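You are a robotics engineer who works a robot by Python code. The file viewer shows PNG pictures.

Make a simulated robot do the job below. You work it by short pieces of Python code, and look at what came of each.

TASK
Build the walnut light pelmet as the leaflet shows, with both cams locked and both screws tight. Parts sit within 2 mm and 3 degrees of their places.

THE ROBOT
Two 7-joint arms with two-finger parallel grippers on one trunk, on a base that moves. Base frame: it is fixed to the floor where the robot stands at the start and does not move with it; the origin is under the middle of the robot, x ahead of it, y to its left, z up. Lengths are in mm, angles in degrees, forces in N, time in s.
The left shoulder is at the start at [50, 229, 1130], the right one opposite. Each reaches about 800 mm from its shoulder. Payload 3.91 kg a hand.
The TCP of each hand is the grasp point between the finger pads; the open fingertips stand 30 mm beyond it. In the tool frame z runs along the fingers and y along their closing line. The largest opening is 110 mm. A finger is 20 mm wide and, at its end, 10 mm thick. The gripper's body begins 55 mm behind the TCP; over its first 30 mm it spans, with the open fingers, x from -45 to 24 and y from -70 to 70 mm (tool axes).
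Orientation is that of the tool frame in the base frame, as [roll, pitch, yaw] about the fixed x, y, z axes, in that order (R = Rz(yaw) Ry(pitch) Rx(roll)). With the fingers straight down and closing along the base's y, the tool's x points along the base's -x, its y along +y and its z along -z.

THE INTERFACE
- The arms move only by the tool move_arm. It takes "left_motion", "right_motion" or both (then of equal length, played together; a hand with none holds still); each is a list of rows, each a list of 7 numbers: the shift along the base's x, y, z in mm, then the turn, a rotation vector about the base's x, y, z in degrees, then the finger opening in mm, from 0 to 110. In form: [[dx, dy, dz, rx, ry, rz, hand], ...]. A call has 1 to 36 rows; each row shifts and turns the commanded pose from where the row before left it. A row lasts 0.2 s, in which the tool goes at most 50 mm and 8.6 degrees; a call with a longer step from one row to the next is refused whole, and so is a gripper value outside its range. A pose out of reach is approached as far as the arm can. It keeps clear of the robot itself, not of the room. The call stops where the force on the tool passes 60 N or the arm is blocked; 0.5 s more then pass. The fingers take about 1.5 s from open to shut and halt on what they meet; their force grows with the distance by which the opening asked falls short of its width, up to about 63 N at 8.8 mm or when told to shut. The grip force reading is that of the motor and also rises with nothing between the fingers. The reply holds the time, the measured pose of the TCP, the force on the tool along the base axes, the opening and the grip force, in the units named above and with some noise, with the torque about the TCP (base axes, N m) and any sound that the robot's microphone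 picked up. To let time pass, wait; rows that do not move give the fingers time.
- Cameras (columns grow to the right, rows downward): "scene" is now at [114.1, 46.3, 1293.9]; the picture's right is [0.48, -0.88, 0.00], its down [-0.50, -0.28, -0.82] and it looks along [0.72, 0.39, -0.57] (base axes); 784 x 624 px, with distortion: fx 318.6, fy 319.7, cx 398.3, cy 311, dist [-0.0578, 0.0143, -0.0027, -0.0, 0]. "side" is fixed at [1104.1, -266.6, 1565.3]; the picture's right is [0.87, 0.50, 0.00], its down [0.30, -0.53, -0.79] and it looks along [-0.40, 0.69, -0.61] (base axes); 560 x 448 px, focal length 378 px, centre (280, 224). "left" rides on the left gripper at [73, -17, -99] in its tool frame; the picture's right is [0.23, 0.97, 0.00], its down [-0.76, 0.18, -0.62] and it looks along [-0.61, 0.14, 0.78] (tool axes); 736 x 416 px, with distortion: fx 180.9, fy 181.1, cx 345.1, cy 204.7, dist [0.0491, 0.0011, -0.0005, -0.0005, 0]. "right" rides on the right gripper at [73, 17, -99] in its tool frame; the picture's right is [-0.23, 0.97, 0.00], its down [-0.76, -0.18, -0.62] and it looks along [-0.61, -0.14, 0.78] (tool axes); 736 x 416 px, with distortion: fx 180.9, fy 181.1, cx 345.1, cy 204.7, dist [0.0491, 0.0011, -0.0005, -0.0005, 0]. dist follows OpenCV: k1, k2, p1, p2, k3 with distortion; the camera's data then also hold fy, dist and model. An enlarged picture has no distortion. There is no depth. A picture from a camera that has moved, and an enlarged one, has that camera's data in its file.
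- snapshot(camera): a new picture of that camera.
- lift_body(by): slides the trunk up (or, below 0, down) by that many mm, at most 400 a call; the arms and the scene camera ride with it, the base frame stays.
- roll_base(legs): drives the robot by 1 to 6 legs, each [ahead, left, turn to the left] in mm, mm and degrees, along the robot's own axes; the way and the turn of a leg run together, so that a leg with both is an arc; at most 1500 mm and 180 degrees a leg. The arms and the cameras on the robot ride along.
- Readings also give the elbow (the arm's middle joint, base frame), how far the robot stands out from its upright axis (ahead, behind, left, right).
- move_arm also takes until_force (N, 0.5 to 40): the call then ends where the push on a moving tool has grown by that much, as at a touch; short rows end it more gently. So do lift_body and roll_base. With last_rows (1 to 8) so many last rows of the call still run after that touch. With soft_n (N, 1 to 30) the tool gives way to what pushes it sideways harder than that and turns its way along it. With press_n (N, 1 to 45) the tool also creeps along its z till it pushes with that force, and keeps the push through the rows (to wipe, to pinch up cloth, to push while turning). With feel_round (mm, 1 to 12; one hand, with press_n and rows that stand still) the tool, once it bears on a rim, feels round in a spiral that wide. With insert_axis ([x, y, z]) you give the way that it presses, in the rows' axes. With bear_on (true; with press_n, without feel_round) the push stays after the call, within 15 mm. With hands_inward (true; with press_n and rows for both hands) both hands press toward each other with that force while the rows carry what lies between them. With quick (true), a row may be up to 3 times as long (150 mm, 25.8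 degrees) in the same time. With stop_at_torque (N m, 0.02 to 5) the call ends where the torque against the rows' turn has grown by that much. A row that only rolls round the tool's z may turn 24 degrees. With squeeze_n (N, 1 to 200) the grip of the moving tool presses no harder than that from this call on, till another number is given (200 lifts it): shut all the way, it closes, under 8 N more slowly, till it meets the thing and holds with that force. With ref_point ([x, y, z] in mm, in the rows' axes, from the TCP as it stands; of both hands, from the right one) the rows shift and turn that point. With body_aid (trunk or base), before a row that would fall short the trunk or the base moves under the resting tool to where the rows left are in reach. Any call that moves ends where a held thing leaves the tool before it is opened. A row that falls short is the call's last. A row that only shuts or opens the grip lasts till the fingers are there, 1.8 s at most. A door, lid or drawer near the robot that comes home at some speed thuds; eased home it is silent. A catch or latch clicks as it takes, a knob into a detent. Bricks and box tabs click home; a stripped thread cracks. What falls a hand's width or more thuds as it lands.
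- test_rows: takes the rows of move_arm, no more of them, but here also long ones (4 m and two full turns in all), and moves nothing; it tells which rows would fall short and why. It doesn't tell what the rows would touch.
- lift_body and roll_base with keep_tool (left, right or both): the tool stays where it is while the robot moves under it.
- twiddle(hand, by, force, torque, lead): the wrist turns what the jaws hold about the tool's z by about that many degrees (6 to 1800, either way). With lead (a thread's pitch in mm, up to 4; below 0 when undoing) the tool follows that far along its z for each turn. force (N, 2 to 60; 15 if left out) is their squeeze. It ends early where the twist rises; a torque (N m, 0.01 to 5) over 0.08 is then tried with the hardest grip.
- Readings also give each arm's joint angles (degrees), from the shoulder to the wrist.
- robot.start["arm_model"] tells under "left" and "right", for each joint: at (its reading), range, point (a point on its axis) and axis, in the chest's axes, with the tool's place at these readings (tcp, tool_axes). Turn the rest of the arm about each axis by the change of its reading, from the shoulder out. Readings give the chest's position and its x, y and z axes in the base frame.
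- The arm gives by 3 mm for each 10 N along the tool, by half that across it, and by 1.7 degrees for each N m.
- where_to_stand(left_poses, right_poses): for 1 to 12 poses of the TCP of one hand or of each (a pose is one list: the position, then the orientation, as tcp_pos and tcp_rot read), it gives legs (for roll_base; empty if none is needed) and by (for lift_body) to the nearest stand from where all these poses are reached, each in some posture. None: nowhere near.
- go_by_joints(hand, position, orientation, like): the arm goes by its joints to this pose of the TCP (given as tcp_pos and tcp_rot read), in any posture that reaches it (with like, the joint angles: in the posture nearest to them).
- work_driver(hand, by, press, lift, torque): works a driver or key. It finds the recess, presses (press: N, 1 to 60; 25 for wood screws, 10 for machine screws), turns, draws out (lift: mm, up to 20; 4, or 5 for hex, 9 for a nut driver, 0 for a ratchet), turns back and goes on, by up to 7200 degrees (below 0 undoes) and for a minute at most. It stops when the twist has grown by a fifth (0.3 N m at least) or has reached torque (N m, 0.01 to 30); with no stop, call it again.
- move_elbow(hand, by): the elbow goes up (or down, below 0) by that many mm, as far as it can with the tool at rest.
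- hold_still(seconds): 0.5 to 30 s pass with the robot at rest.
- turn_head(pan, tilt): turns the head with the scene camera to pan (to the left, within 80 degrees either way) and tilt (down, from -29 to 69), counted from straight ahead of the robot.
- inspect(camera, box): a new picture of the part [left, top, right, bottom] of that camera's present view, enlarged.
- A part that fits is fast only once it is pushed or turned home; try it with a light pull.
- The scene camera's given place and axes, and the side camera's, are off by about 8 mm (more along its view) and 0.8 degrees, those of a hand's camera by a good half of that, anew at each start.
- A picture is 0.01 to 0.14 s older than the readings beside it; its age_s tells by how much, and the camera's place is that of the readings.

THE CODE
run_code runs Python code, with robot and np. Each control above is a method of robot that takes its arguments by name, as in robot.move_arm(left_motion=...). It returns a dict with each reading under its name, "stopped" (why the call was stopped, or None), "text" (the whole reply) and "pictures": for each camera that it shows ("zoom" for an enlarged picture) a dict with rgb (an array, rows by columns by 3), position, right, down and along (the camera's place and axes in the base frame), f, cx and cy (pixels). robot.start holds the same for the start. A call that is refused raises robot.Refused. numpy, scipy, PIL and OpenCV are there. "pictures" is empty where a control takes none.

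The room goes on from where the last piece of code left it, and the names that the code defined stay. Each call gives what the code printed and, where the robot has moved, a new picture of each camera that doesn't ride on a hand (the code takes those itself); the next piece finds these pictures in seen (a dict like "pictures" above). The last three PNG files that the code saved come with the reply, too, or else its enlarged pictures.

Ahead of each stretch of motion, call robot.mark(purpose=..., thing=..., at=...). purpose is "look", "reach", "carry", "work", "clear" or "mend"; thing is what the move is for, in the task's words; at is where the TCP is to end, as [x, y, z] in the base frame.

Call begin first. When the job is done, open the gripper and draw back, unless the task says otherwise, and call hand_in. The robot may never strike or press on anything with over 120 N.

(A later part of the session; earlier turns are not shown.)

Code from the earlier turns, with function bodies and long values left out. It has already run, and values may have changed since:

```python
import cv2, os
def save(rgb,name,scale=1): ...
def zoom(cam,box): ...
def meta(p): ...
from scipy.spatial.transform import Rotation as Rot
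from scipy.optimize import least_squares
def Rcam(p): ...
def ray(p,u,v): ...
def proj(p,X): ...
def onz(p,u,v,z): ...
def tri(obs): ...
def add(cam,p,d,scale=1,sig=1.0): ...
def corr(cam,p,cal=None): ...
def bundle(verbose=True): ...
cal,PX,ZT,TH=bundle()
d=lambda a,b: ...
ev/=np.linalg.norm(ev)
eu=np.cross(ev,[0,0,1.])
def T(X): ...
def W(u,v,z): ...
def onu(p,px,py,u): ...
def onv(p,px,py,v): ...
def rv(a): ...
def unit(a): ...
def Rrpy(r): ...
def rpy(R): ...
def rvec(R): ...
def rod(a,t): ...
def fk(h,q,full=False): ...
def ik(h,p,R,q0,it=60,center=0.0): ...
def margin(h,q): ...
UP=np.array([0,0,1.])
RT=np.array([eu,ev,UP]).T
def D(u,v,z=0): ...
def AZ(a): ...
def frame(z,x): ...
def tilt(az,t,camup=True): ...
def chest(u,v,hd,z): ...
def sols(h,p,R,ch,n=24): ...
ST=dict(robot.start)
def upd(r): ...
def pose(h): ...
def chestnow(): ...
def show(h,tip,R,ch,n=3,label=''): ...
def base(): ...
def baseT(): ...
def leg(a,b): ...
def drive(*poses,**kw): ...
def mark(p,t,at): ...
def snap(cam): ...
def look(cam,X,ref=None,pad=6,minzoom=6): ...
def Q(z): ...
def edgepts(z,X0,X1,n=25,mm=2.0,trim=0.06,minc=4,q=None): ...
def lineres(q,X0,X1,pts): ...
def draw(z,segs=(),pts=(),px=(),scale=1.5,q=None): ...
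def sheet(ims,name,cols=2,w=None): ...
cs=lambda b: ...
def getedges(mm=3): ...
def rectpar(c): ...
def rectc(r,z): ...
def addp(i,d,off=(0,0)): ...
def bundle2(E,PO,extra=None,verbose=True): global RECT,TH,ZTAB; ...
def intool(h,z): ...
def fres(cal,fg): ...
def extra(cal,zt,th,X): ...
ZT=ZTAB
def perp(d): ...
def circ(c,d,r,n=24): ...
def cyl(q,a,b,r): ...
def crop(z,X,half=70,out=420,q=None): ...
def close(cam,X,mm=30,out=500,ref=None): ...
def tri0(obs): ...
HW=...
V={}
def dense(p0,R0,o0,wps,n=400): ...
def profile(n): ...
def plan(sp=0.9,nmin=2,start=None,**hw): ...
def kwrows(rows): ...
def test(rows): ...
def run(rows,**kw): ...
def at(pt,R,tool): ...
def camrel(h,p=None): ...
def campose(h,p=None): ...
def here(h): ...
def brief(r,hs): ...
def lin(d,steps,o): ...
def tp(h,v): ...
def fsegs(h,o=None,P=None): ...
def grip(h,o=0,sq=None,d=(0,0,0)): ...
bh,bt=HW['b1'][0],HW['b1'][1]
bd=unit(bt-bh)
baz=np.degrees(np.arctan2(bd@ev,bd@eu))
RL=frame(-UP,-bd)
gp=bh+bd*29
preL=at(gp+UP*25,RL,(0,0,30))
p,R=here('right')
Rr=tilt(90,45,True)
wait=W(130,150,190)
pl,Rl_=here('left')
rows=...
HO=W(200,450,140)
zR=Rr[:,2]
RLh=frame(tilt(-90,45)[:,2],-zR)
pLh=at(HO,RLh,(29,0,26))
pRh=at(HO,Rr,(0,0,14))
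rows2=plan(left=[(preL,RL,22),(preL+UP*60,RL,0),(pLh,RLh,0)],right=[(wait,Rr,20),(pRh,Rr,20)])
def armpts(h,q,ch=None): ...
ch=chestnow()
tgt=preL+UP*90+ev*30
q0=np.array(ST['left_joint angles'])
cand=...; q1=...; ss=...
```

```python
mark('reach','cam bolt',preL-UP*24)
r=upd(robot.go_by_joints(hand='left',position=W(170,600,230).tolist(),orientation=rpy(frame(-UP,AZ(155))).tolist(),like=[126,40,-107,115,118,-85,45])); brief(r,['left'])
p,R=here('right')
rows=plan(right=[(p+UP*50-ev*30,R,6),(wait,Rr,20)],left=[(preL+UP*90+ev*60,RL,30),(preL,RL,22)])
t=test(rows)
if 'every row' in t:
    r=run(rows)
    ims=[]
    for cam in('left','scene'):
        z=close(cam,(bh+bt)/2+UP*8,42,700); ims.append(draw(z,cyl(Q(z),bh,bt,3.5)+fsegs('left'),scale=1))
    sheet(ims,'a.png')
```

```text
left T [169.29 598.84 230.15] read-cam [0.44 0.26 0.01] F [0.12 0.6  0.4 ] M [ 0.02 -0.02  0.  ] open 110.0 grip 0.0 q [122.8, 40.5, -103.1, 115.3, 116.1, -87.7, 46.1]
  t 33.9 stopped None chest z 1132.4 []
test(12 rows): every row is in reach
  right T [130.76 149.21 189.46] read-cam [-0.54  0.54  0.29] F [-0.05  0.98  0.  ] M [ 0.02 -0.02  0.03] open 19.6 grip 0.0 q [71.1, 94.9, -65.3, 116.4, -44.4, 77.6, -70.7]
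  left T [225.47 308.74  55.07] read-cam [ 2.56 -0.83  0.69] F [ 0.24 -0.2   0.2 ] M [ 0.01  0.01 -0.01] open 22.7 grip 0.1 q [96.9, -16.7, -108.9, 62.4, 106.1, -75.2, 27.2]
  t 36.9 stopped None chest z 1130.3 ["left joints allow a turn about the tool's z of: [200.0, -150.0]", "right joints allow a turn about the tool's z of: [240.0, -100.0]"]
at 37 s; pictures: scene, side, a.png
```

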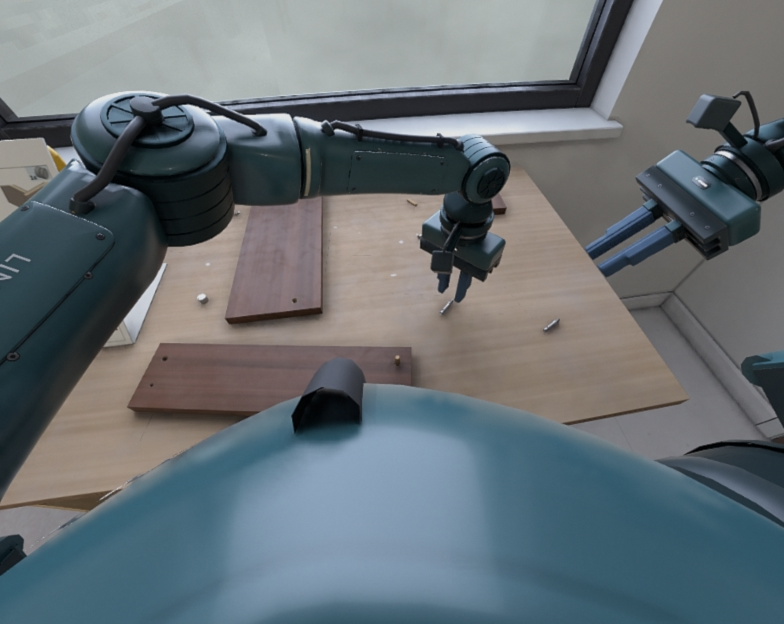

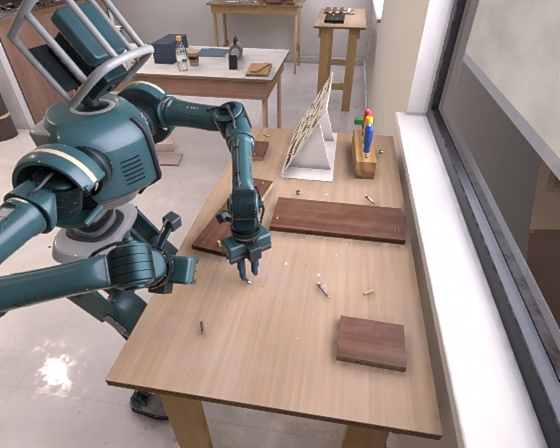

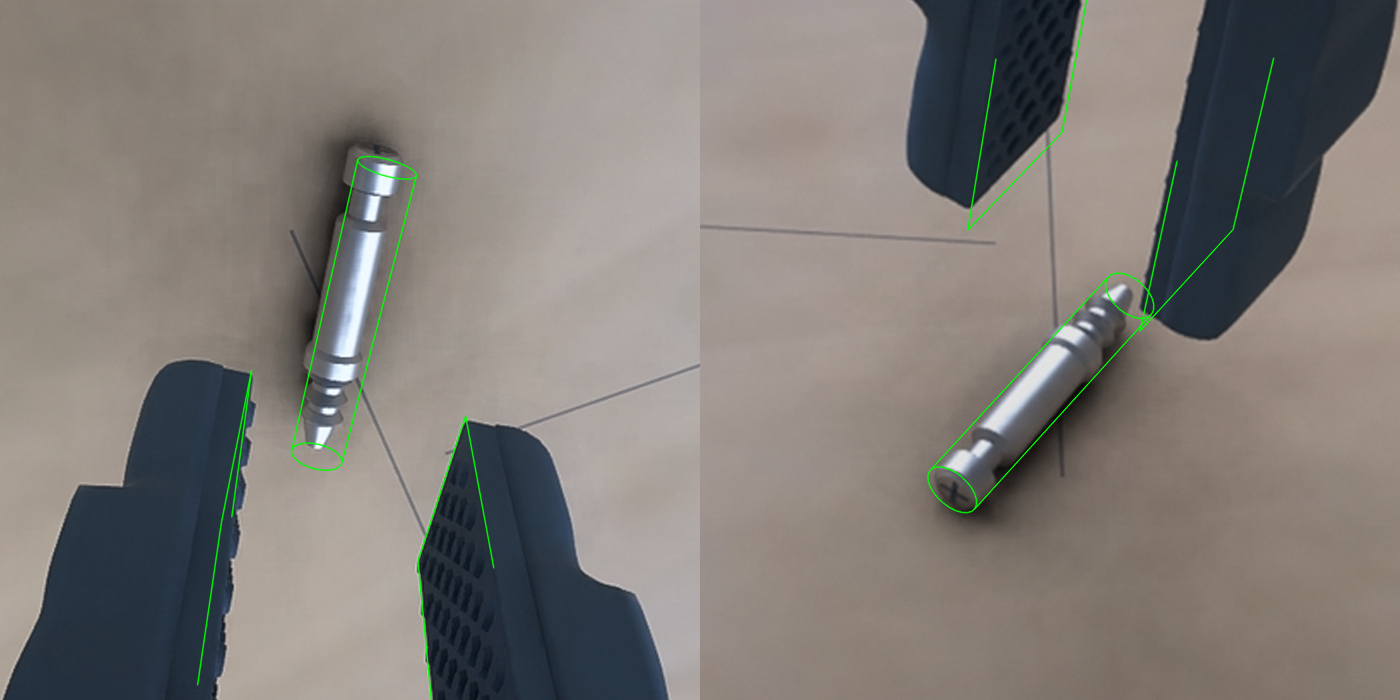

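```python
z=close('left',(bh+bt)/2+UP*8,42,700); q=Q(z)
h2,t2=onz(q,375,153,ZT+3.5),onz(q,317,446,ZT+3.8); print(T(h2),T(t2),np.linalg.norm(h2-t2))
bd2=unit((t2-h2)*[1,1,0]); print(np.degrees(np.arctan2(bd2@ev,bd2@eu)))
RL=frame(-UP,-bd2); gp=h2+bd2*29; gp[2]=ZT
r0=plan(sp=0.13,left=[(at(gp+UP*3.5,RL,(0,0,30)),RL,18)])['left']
mark('reach','cam bolt',gp+UP*30)
r=run({'left':np.r_[r0,lin(-UP,[0.9]*9,18)]},until_force=2.5); print(T(tp('left',(0,0,30))))
r=grip('left',0,40,d=(0,0,0.3))
def toolcam(z,h=None):
    h=h or z['cam']; return intool(h,z)
def tlook(h,X,mm=25,out=600):
    z=close(h,tp(h,X),mm,out); return z,toolcam(z)
z,q=tlook('left',(10,0,26),30,700)
save(draw(z,cyl(q,np.array([29,0,26.3]),np.array([-9.5,0,26.1]),3.4),scale=1,q=q),'a.png')
```

```text
[203.96 329.13   3.5 ] [230.46 301.82   3.8 ] 38.04843163889626
-45.865614228002144
  left T [223.28 307.84  29.49] read-cam [ 2.19  0.94 -0.44] F [0.44 0.58 0.8 ] M [-0.    0.04  0.  ] open 17.9 grip 0.0 q [94.0, -16.8, -110.4, 62.5, 103.9, -72.6, 29.9]
  t 40.4 stopped stopped in row 15 (left hand): the force on the tool changed by as much as was asked; the commanded pose now lies on the row's line, as far along as the tool got chest z 1130.3 ["left joints allow a turn about the tool's z of: [200.0, -140.0]", "stopped in row 15 (left hand): the force on the tool changed by as much as was asked; the commanded pose now lies on the row's line, as far along as the tool got"]
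[223.35 307.7   -0.51]
  left T [223.3  307.92  29.49] read-cam [ 2.07  0.9  -0.43] F [-0.5   0.09 -0.1 ] M [ 0.04 -0.04  0.02] open 5.5 grip 47.0 q [94.0, -16.8, -110.4, 62.6, 103.9, -72.6, 29.9]
  t 41.2 stopped None chest z 1130.3 ["left joints allow a turn about the tool's z of: [200.0, -150.0]"]
at 41 s; pictures: scene, side, a.png
```

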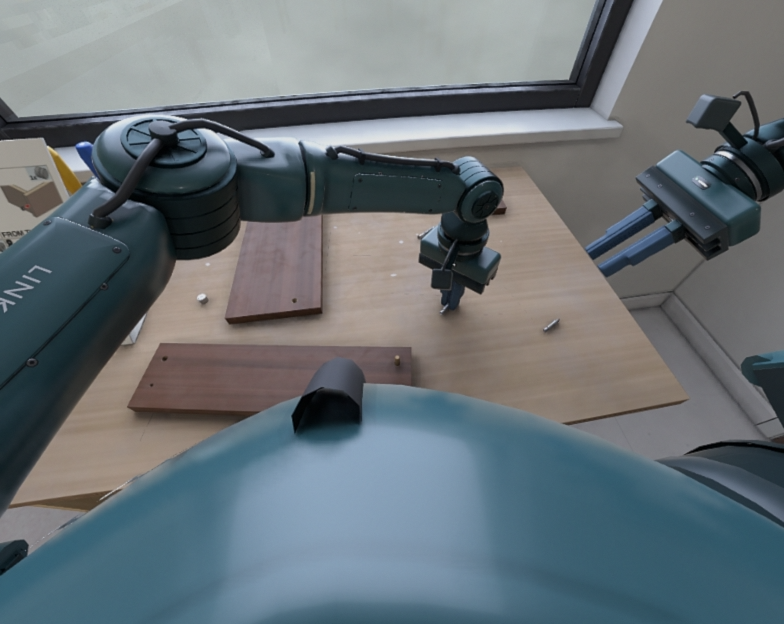

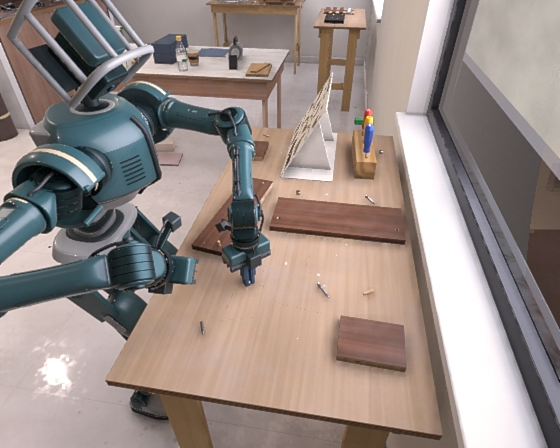

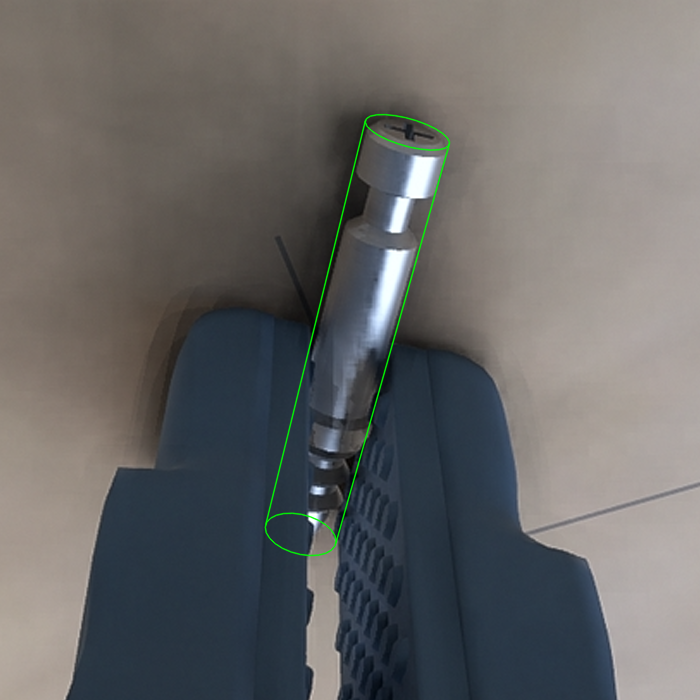

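```python
BH=np.array([29,0,26.3]); BT=np.array([-9.5,0,26.1])
Rr=tilt(90,45,True); zR=Rr[:,2]; RLh=frame(tilt(-90,45)[:,2],-zR); HO=W(215,440,140)
pLh=at(HO,RLh,BH); pRh=at(HO,Rr,(0,0,14+26))
pl,Rl_=here('left'); pr,Rr0=here('right')
rows=plan(left=[(pl+UP*60+ev*30,Rl_,0),(pLh,RLh,0)],right=[(pRh,Rr,20)])
# the right hand starts late, so that the left has turned before it comes near
rr=plan(right=[(pRh,Rr,20)],nmin=12)['right']; n=len(rows['left']); rows['right']=np.r_[np.tile([0,0,0,0,0,0,20.],(n-len(rr),1)),rr]
t=test(rows)
def sim(rows):
    o={}
    for h,rw in rows.items():
        p,R=here(h); l=[]
        for x in rw: p=p+x[:3]; R=rv(x[3:6])@R; l.append((p,R))
        o[h]=l
    return o
HP=np.array([[x,y,z] for x in(-45,24) for y in(-70,0,70) for z in(-55,-100)]+[[x,y,z] for x in(-10,10) for y in(-15,15) for z in(30,0,-30)]+[[0,0,-190],[0,0,-140]],float)
def handpts(h,p,R):
    s=-1 if h=='left' else 1; cam=np.array([[80+a,17*s+b,-108+c] for a in(-22,22) for b in(-22,22) for c in(-22,22)],float)
    return p+np.r_[HP,cam]@R.T
s=sim(rows)
print([round(float(np.linalg.norm(handpts('left',*a)[:,None]-handpts('right',*b)[None],axis=2).min())) for a,b in zip(s['left'],s['right'])])
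print([round(float(handpts('left',*a)[:,2].min()-ZT)) for a in s['left']])
if 'every row' in t:
    mark('carry','cam bolt',pLh); r=run(rows)
    ims=[]
    for cam in('right','scene','left','side'):
        z=close(cam,tp('left',BH),40,600); ims.append(draw(z,cyl(Q(z),tp('left',BH),tp('left',BT),3.4)+fsegs('right'),scale=1))
    sheet(ims,'a.png')
```

```text
test(24 rows): every row is in reach
[88, 88, 106, 119, 132, 141, 147, 155, 164, 174, 186, 198, 206, 201, 183, 164, 141, 119, 97, 76, 56, 41, 33, 30]
[6, 28, 59, 62, 64, 65, 67, 69, 71, 73, 76, 78, 81, 83, 86, 89, 92, 95, 98, 101, 105, 108, 109, 110]
  left T [220.8  478.93 137.17] read-cam [-3.89 -1.15  0.39] F [ 0.16 -0.7   0.  ] M [0.03 0.01 0.01] open 5.7 grip 38.3 q [107.7, 38.7, -114.8, 110.8, 127.8, -33.2, 138.6]
  right T [214.4  412.24 167.  ] read-cam [-0.15  0.51  0.55] F [-0.2  -0.78 -0.6 ] M [ 0.05  0.   -0.02] open 19.6 grip 0.1 q [77.6, 47.0, -72.4, 113.3, -74.6, 60.3, -28.5]
  t 46.5 stopped None chest z 1129.7 ["left joints allow a turn about the tool's z of: [320.0, -60.0]", "right joints allow a turn about the tool's z of: [260.0, -140.0]"]
at 46 s; pictures: scene, side, a.png
```

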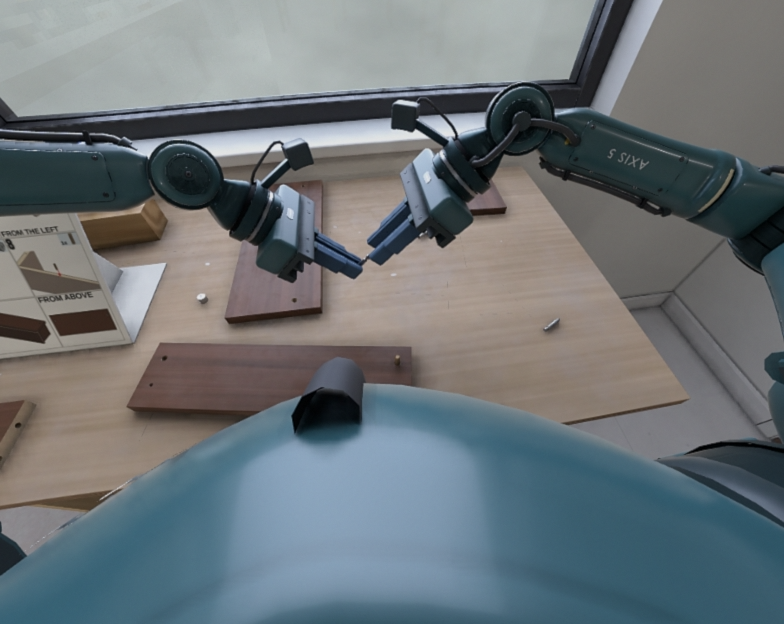

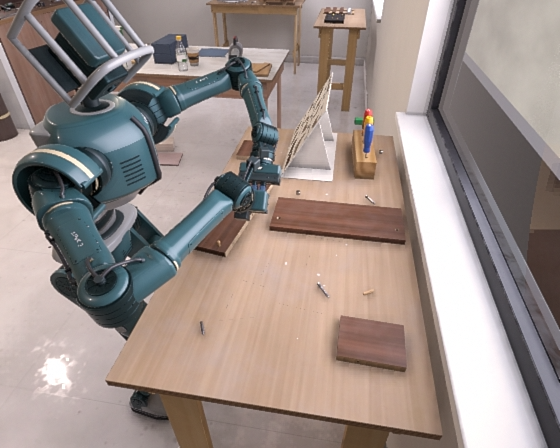

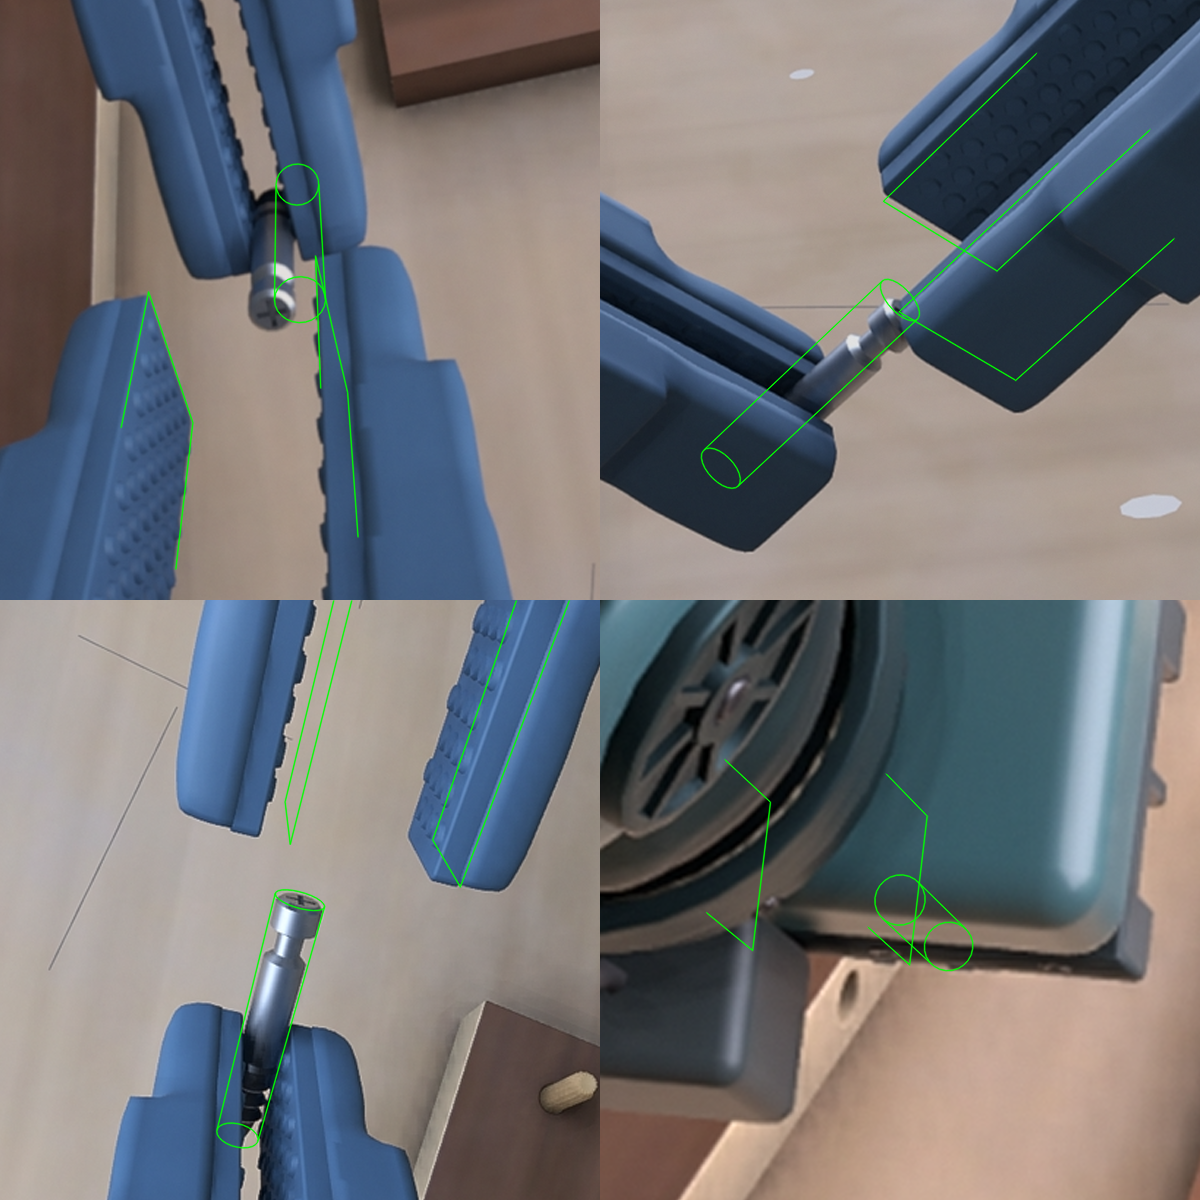

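```python
zr=close('right',tp('left',BH),40,600); zl=close('left',tp('left',BH),40,600)
def relsolve(obsR,obsL):
    "obsR: points given in the left tool, seen by the right camera; obsL: the other way round. Gives the right tool's origin in the left tool."
    pl,Rl=here('left'); pr,Rr_=here('right'); Rrel=Rl.T@Rr_; t0=Rl.T@(pr-pl)
    def f(t):
        r=[(proj(toolcam(z),Rrel.T@(np.array(X)-t))-uv)/2 for z,X,uv in obsR]+[(proj(toolcam(z),Rrel@np.array(X)+t)-uv)/2 for z,X,uv in obsL]
        return np.r_[np.concatenate(r),(t-t0)/3]
    s=least_squares(f,t0); print('rel resid',s.fun,'shift',s.x-t0); return s.x,Rrel
o=ST['right_opening']/2+0.8
for sgn in(1,-1): print(sgn,proj(Q(zl),tp('right',(10,sgn*o,30))))
sl=1 if proj(Q(zl),tp('right',(10,o,30)))[0]<proj(Q(zl),tp('right',(10,-o,30)))[0] else -1
t,Rrel=relsolve([(zr,BH,(271,311))],[(zl,(9.8,sl*o,29.7),(259,236)),(zl,(9.8,-sl*o,29.7),(430,282)),(zl,(-9.8,-sl*o,29.7),(410,235))])
hR=Rrel.T@(BH-t); dR=Rrel.T@unit(BT-BH); print('head in right tool',hR,'dir',dR*57.3)
pr,Rr_=here('right'); lat=Rr_@np.array([hR[0],hR[1],0]); fin=pr+Rr_@(hR-np.array([0,0,14.]))
mark('reach','cam bolt',fin)
r=run(plan(sp=0.16,right=[(pr+lat+Rr_[:,2]*7,Rr_,18),(fin,Rr_,14)]))
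ims=[]
for cam in('right','left','scene'):
    z=close(cam,tp('right',(0,0,25)),26,600); V[cam]=z
    ims.append(draw(z,cyl(Q(z),tp('right',(0,0,14)),tp('right',(0,0,52.5)),3.4),scale=1))
sheet(ims,'a.png',3)
```

```text
1 [290.23 244.39]
-1 [460.29 286.97]
rel resid [ 1.08 -0.1  -0.26  0.63  0.49 -0.78 -1.22 -0.1  -0.09 -1.28 -0.2 ] shift [-0.27 -3.83 -0.59]
head in right tool [-0.7   2.64 38.87] dir [ 0.08 -0.2  57.3 ]
  right T [219.   428.56 148.54] read-cam [-1.44  0.5   1.51] F [ 0.19 -0.07 -0.2 ] M [ 0.01 -0.   -0.03] open 13.8 grip 0.1 q [76.2, 44.0, -74.0, 112.0, -77.7, 58.4, -27.7]
  t 48.4 stopped None chest z 1129.7 ["right joints allow a turn about the tool's z of: [260.0, -140.0]"]
at 48 s; pictures: scene, side, a.png
```

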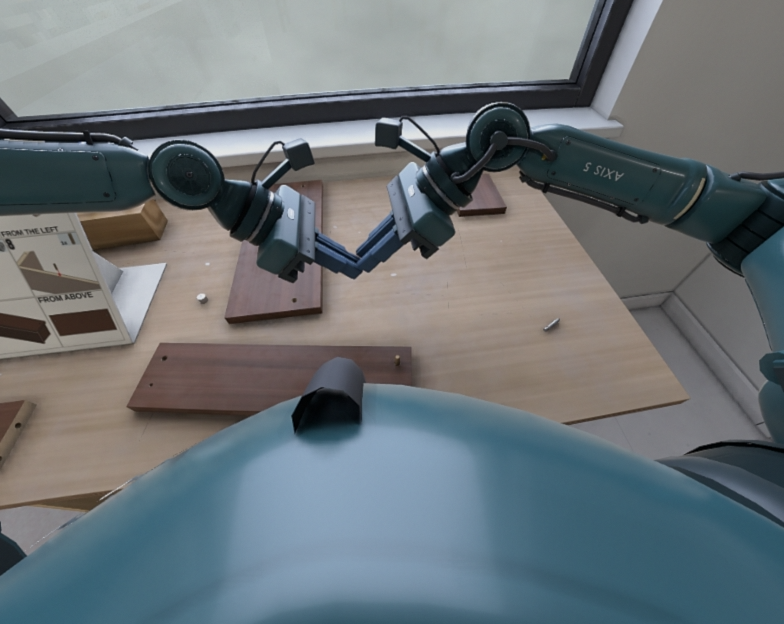

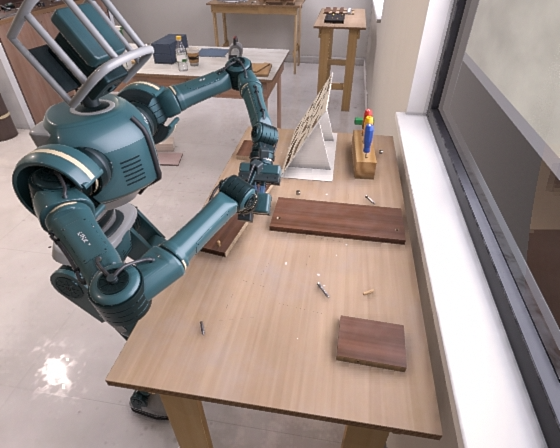

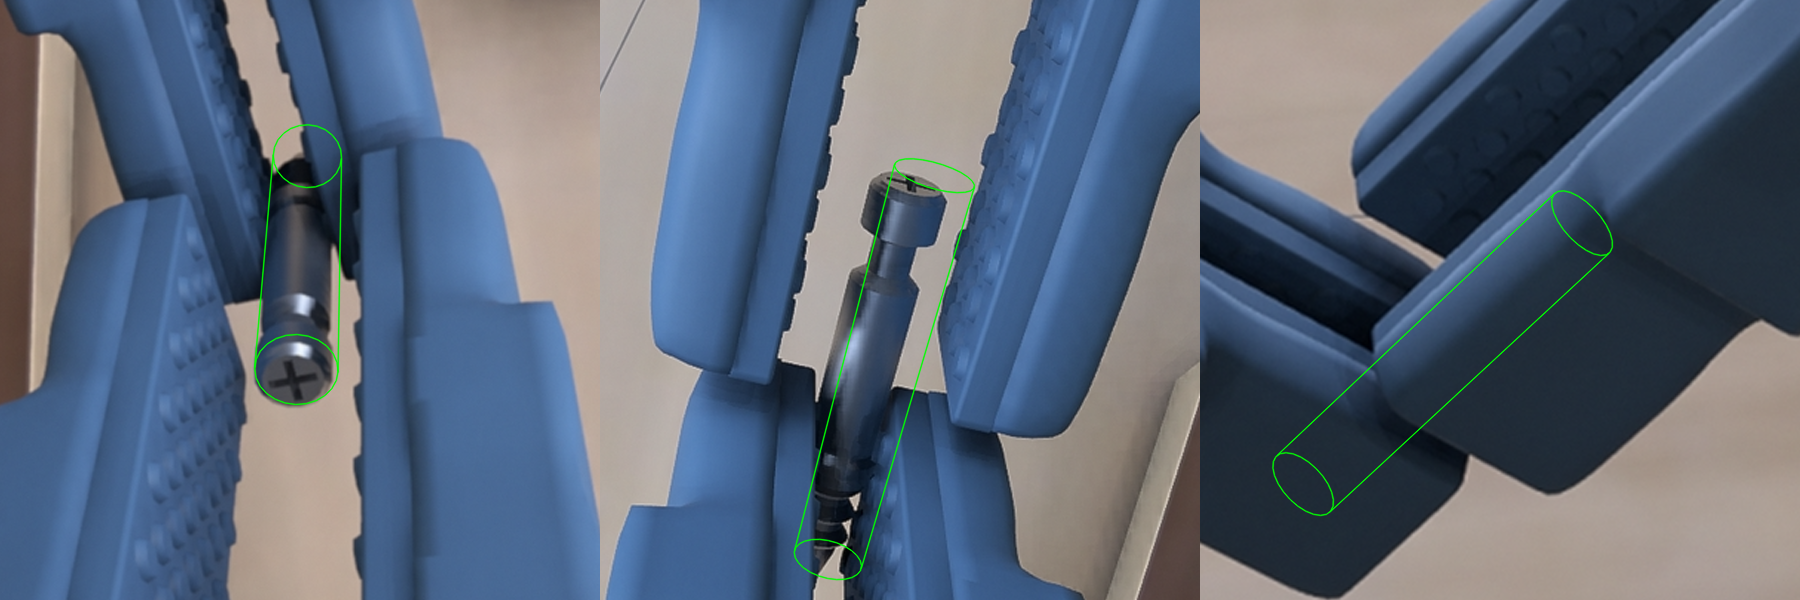

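```python
o=ST['right_opening']/2+0.8
t,Rrel=relsolve([(V['right'],BH,(293,381))],[(V['left'],(9.8,o,29.7),(171,383)),(V['left'],(9.8,-o,29.7),(355,425))])
hR=Rrel.T@(BH-t); print(hR, Rrel.T@unit(BT-BH)*57.3)
pr,Rr_=here('right'); lat=Rr_@np.array([hR[0],hR[1],0])
r=run({'right':np.array([[*lat,0,0,0,14],[0,0,0,0,0,0,14]])}) if np.linalg.norm(lat)>0.6 else None
r=grip('right',0,40); print(r['left_ft_force'])
z,q=tlook('right',(0,0,25),26,600)
save(draw(z,cyl(q,np.array([0,0,hR[2]]),np.array([0,0,hR[2]+38.5]),3.4),scale=1,q=q),'a.png')
```

```text
rel resid [ 1.06 -0.35 -0.68  0.68 -0.36 -0.72  0.22 -0.86 -1.02] shift [ 0.65 -2.58 -3.06]
[-1.82 -0.61 15.36] [ 0.21 -0.11 57.3 ]
  right T [218.15 429.17 149.09] read-cam [-0.36 -0.1   0.06] F [-0.67 -0.06  0.3 ] M [0.01 0.01 0.  ] open 13.8 grip 0.1 q [76.1, 44.2, -74.1, 112.1, -77.6, 58.3, -27.9]
  t 48.9 stopped None chest z 1129.7 ["right joints allow a turn about the tool's z of: [260.0, -140.0]"]
  right T [217.48 429.02 148.25] read-cam [-0.01  0.07  0.9 ] F [0.7  0.69 0.6 ] M [ 0.02  0.03 -0.04] open 4.6 grip 39.3 q [76.0, 44.2, -74.0, 112.1, -77.5, 58.4, -27.8]
  t 50.2 stopped None chest z 1129.7 ['left_mean force: [-0.26, 0.0, -0.02]', 'right_mean force: [0.16, -0.14, 0.2]', "right joints allow a turn about the tool's z of: [260.0, -140.0]"]
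[-1.1, 0.6, 0.0]
at 50 s; pictures: scene, side, a.png
```

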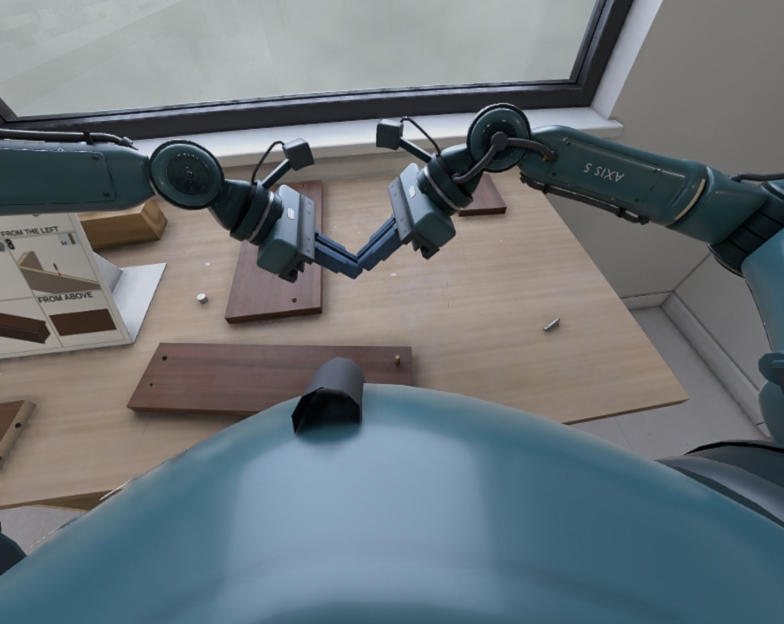

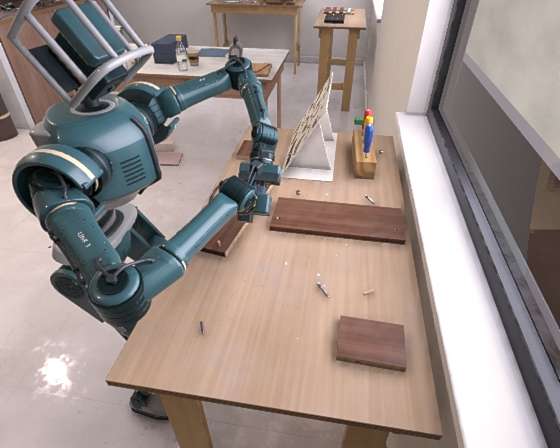

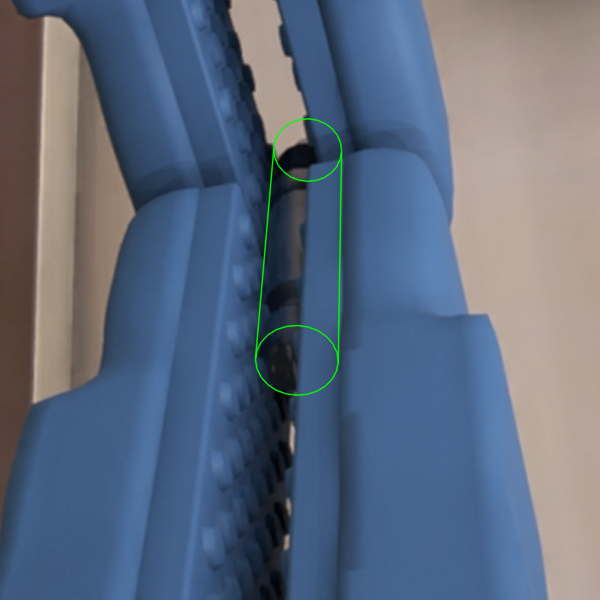

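```python
BTIP=np.array([0,0,hR[2]+38.3])
pl,Rl_=here('left'); pr,Rr_=here('right')
mark('carry','cam bolt',PX['Rs']+UP*62)
r=run({'left':np.array([[0,0,0,0,0,0,22.]])})
Rv=frame(-UP,AZ(170)); pin=at(PX['Rs']+UP*10,Rv,BTIP)
Rh=tilt(-100,45,True); hp=W(120,600,TH); ph=at(hp+UP*8,Rh,(-10,0,30))
rows=plan(left=[(pl-Rl_[:,2]*30+ev*25,Rl_,22),(ph+UP*60,Rh,4),(ph,Rh,0)],right=[(pr-Rr_[:,2]*12,Rr_,0),(pin+UP*45,Rv,0),(pin,Rv,0)])
t=test(rows); s=sim(rows)
print([round(float(np.linalg.norm(handpts('left',*a)[:,None]-handpts('right',*b)[None],axis=2).min())) for a,b in zip(s['left'],s['right'])])
if 'every row' in t:
    r=run(rows)
    ims=[]
    for cam in('right','left','side'):
        z=close(cam,PX['Rs']+UP*10,26,600); V[cam]=z
        ims.append(draw(z,cyl(Q(z),tp('right',BTIP-[0,0,38.3]),tp('right',BTIP),1.3)+circ(PX['Rs'],UP,2.6),scale=1))
    sheet(ims,'a.png',3)
```

```text
left T [220.77 478.87 137.04] read-cam [-3.8  -1.22  0.42] F [-0.37  0.14 -0.5 ] M [ 0.02 -0.01  0.  ] open 21.8 grip 0.1 q [107.7, 38.6, -114.9, 110.8, 127.8, -33.2, 138.6]
  t 50.8 stopped None chest z 1129.7 ['left_mean force: [0.0, -0.4, -0.23]', 'right_mean force: [-0.1, -0.54, -0.22]', "left joints allow a turn about the tool's z of: [320.0, -60.0]"]
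test(17 rows): every row is in reach
[16, 21, 28, 43, 57, 68, 76, 86, 98, 110, 113, 115, 114, 116, 113, 113, 113]
  left T [121.79 614.27  52.31] read-cam [-3.12 -0.55  1.34] F [-0.11 -0.28 -0.1 ] M [-0.04 -0.01  0.01] open 0.0 grip 42.7 q [96.7, 67.9, -119.5, 124.5, 123.5, -42.6, 111.0]
  right T [ 71.97 424.5   82.1 ] read-cam [ 0.02  1.08 -1.04] F [ 0.56 -0.22  0.2 ] M [ 0.03 -0.01  0.01] open 4.6 grip 39.3 q [86.8, 22.7, -91.3, 129.5, -93.8, 89.9, -62.7]
  t 54.6 stopped None chest z 1130.0 ["left joints allow a turn about the tool's z of: [290.0, -70.0]", "right joints allow a turn about the tool's z of: [240.0, -110.0]"]
at 55 s; pictures: scene, side, a.png
```

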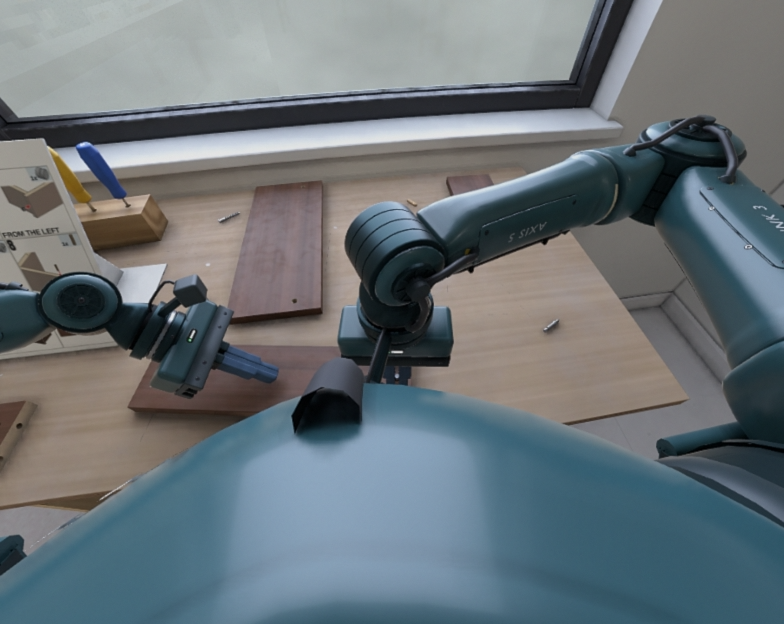

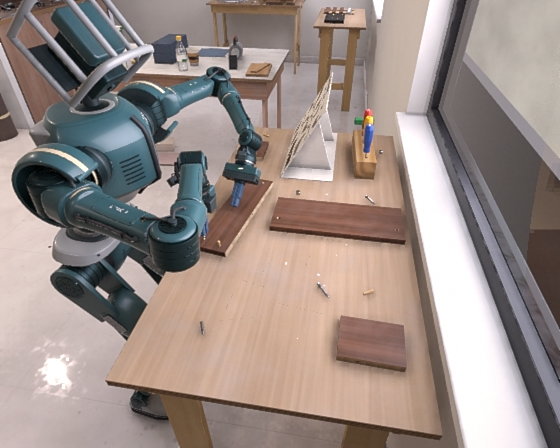

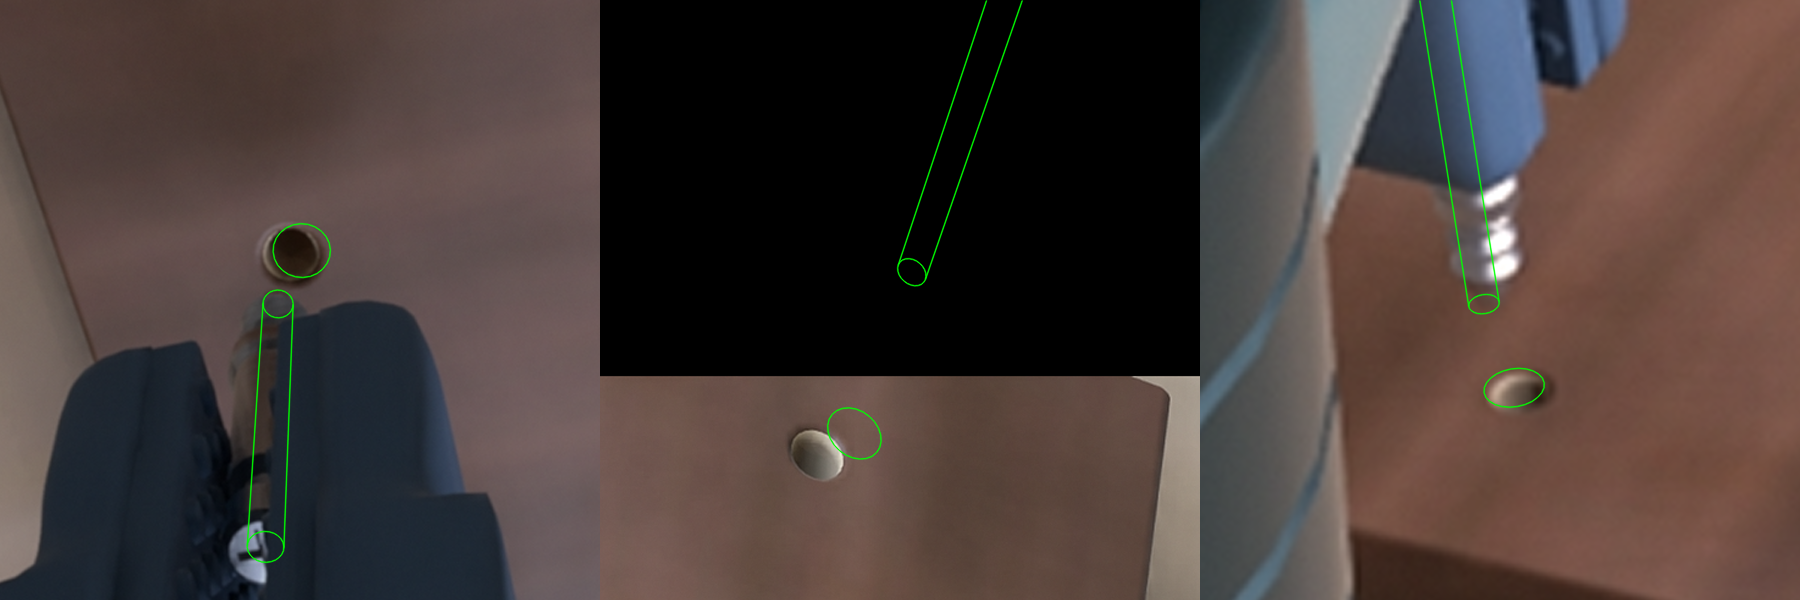

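```python
def enh(im,g=0.7):
    x=im.astype(float); lo,hi=np.percentile(x,0.5),np.percentile(x,99.5); return (255*np.clip((x-lo)/(hi-lo),0,1)**g).astype(np.uint8)
def grid(im,step=50):
    im=np.ascontiguousarray(im).copy()
    for x in range(0,im.shape[1],step):
        for y in range(0,im.shape[0],step): cv2.circle(im,(x,y),1 if (x%100 or y%100) else 2,(0,255,255),-1)
    return im
ims=[]
for cam in('right','side'):
    V[cam]=close(cam,PX['Rs']+UP*7,13,700); ims.append(grid(enh(V[cam]['rgb'])))
sheet(ims,'a.png')
```

```text
at 55 s; pictures: a.png
```

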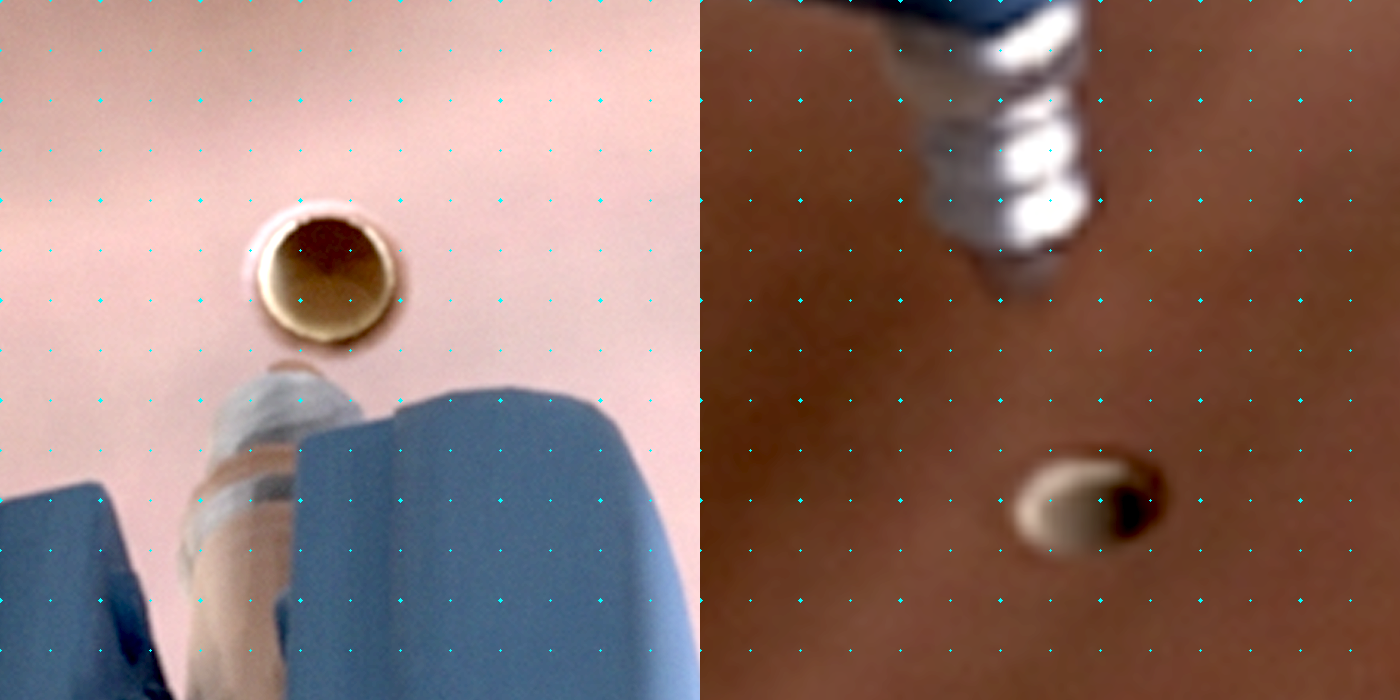

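```python
def offset(obs,H,d0,sig=3.0):
    "obs: (picture, pixel of goal, pixel of moving point); gives goal - moving point"
    an=[]
    for z,a,b in obs:
        q=Q(z); o,dd=ray(q,*a); X=o+dd*((H-o)@dd); an.append((q,X,np.array(b,float),np.linalg.norm(X-o)/q['f']))
    s=least_squares(lambda x:np.r_[np.concatenate([(proj(q,X-x)-b)*k/0.2 for q,X,b,k in an]),(x-d0)/sig],d0)
    print('offset',RT.T@s.x,'prior',RT.T@d0,'res',s.fun); return s.x
dl=offset([(V['right'],(327,277),(293,396)),(V['side'],(388,503),(322,277))],PX['Rs'],PX['Rs']-tp('right',BTIP))
mark('work','front board',tp('left',(0,0,0))-UP*8)
r=run({'left':lin(-UP,[2,2,2,2,2,2,2,2],0)},until_force=4)
r=run({'left':np.zeros((6,7))},press_n=14,insert_axis=[0,0,-1],bear_on=True)
pr,Rr_=here('right'); mark('carry','cam bolt',pr+dl-UP*3)
r0=plan(sp=0.08,right=[(pr+dl+UP*2.5,Rr_,0)])['right']
r=run({'right':np.r_[r0,lin(-UP,[1.0]*14,0)]},until_force=8)
print('tip',T(tp('right',BTIP)), r['left_ft_force'])
ims=[]
for cam in('right','side'):
    V[cam]=close(cam,PX['Rs']+UP*7,16,600); ims.append(grid(enh(V[cam]['rgb'])))
sheet(ims,'a.png')
```

```text
offset [  0.91   0.67 -11.43] prior [  0.78   1.71 -10.86] res [ 0.17  0.12 -0.2   0.12  0.17 -0.31 -0.19]
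  left T [121.31 612.51  46.11] read-cam [-2.27  1.06 -0.65] F [-0.16 -0.69  0.6 ] M [-0.01  0.    0.03] open 0.0 grip 42.7 q [95.5, 67.5, -119.6, 124.0, 123.0, -41.8, 110.2]
  t 56.4 stopped stopped in row 6 (left hand): the force on the tool changed by as much as was asked; the commanded pose now lies on the row's line, as far along as the tool got chest z 1130.0 ["left joints allow a turn about the tool's z of: [290.0, -70.0]", "stopped in row 6 (left hand): the force on the tool changed by as much as was asked; the commanded pose now lies on the row's line, as far along as the tool got"]
  left T [120.49 615.28  46.37] read-cam [-1.51 -1.57 -1.12] F [-1.6   1.69 15.7 ] M [-0.16  0.09 -0.02] open 0.0 grip 42.5 q [94.9, 67.7, -119.3, 123.7, 123.6, -41.7, 109.3]
  t 57.7 stopped None chest z 1131.4 ['left_mean force: [-1.76, 1.41, 12.82]', 'left_still pressing with: 14', 'right_mean force: [0.21, -0.02, -0.04]', "left joints allow a turn about the tool's z of: [290.0, -80.0]"]
  right T [ 74.53 425.6   68.03] read-cam [-2.33  0.54 -0.78] F [-0.5   1.48 -0.3 ] M [0.06 0.04 0.01] open 4.6 grip 39.3 q [85.2, 22.8, -93.0, 128.9, -96.2, 88.8, -63.3]
  t 61.4 stopped stopped in row 16 (right hand): the force on the tool changed by as much as was asked; the commanded pose now lies on the row's line, as far along as the tool got chest z 1131.2 ['left_still pressing with: 14', "right joints allow a turn about the tool's z of: [240.0, -110.0]", "stopped in row 16 (right hand): the force on the tool changed by as much as was asked; the commanded pose now lies on the row's line, as far along as the tool got"]
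tip [ 74.32 425.67  14.37] [-1.8, 0.9, 14.1]
at 61 s; pictures: scene, side, a.png
```

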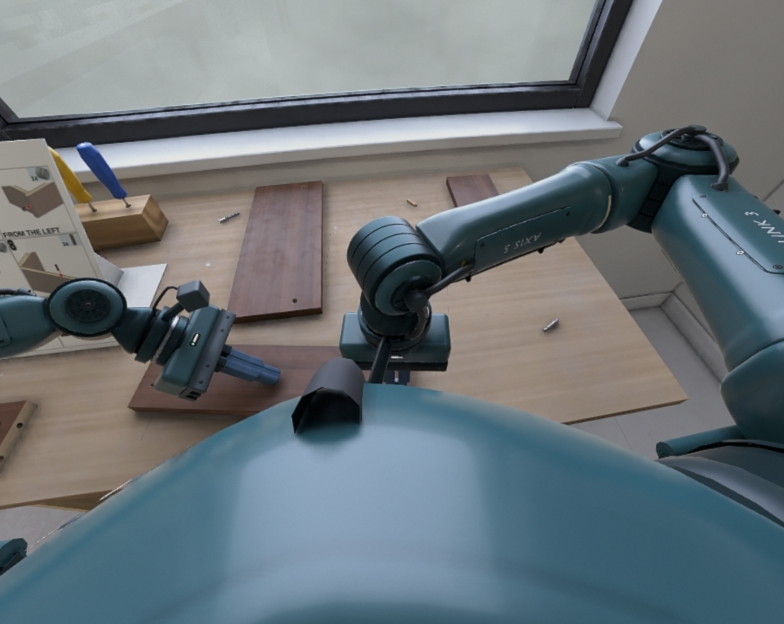

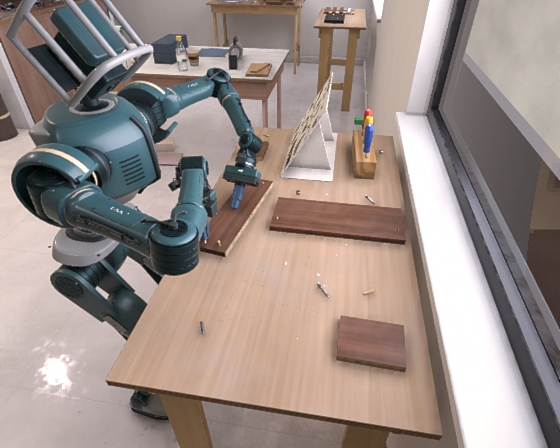

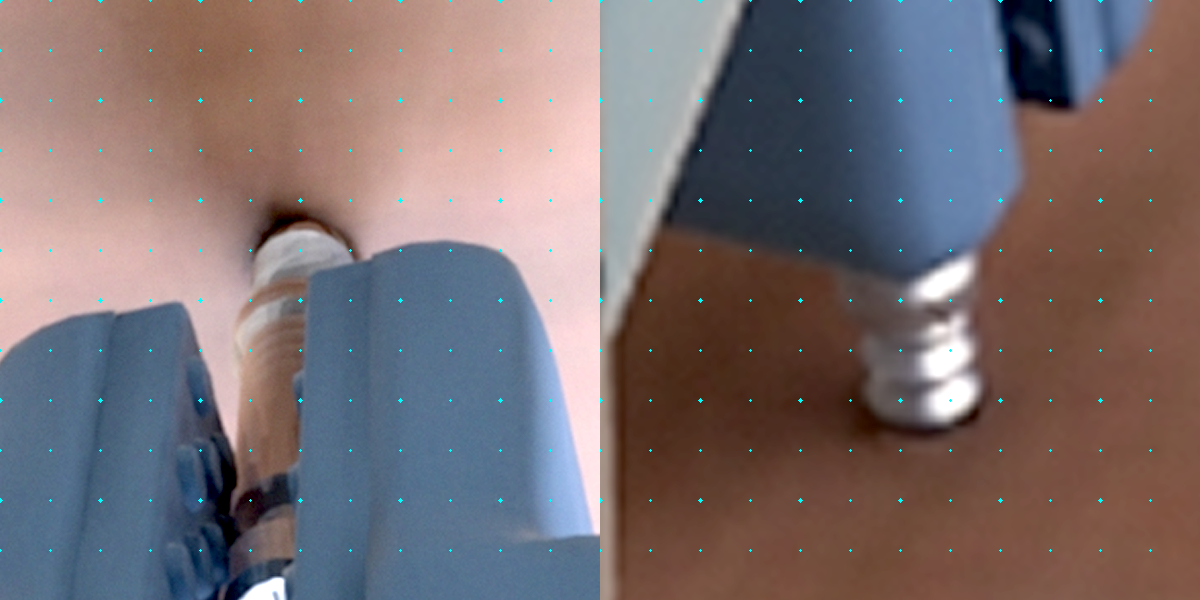

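```python
def fkpose(h):
    c,Rc=chestnow(); p,R=fk(h,ST[h+'_joint angles']); return c+Rc@p,Rc@R
z0=fkpose('right')[0]; mark('work','cam bolt',pr+dl-UP*10)
ax=here('right')[1][:,2]
rows={'right':np.r_[np.zeros((3,7)),[np.r_[0,0,0,ax*a,0] for a in [8,14]+[18]*11+[10]]]}
r=run(rows,press_n=12,stop_at_torque=0.5,squeeze_n=200)
print('sank',RT.T@(fkpose('right')[0]-z0),'tip',T(tp('right',BTIP)))
ims=[]
for cam in('right','side'):
    V[cam]=close(cam,PX['Rs']+UP*7,16,600); ims.append(grid(enh(V[cam]['rgb'])))
sheet(ims,'a.png')
```

```text
right T [ 71.52 426.83  64.44] read-cam [ 1.93 -0.53 -1.19] F [-1.31 -0.89 13.  ] M [-0.03  0.09  0.08] open 4.4 grip 62.9 q [69.7, 22.1, -80.4, 128.9, -103.6, 102.5, 163.8]
  t 65.2 stopped None chest z 1131.4 ['left_still pressing with: 14', "right joints allow a turn about the tool's z of: [10.0, -340.0]"]
sank [-0.39  0.21 -3.29] tip [ 71.36 427.14  10.78]
at 65 s; pictures: scene, side, a.png
```

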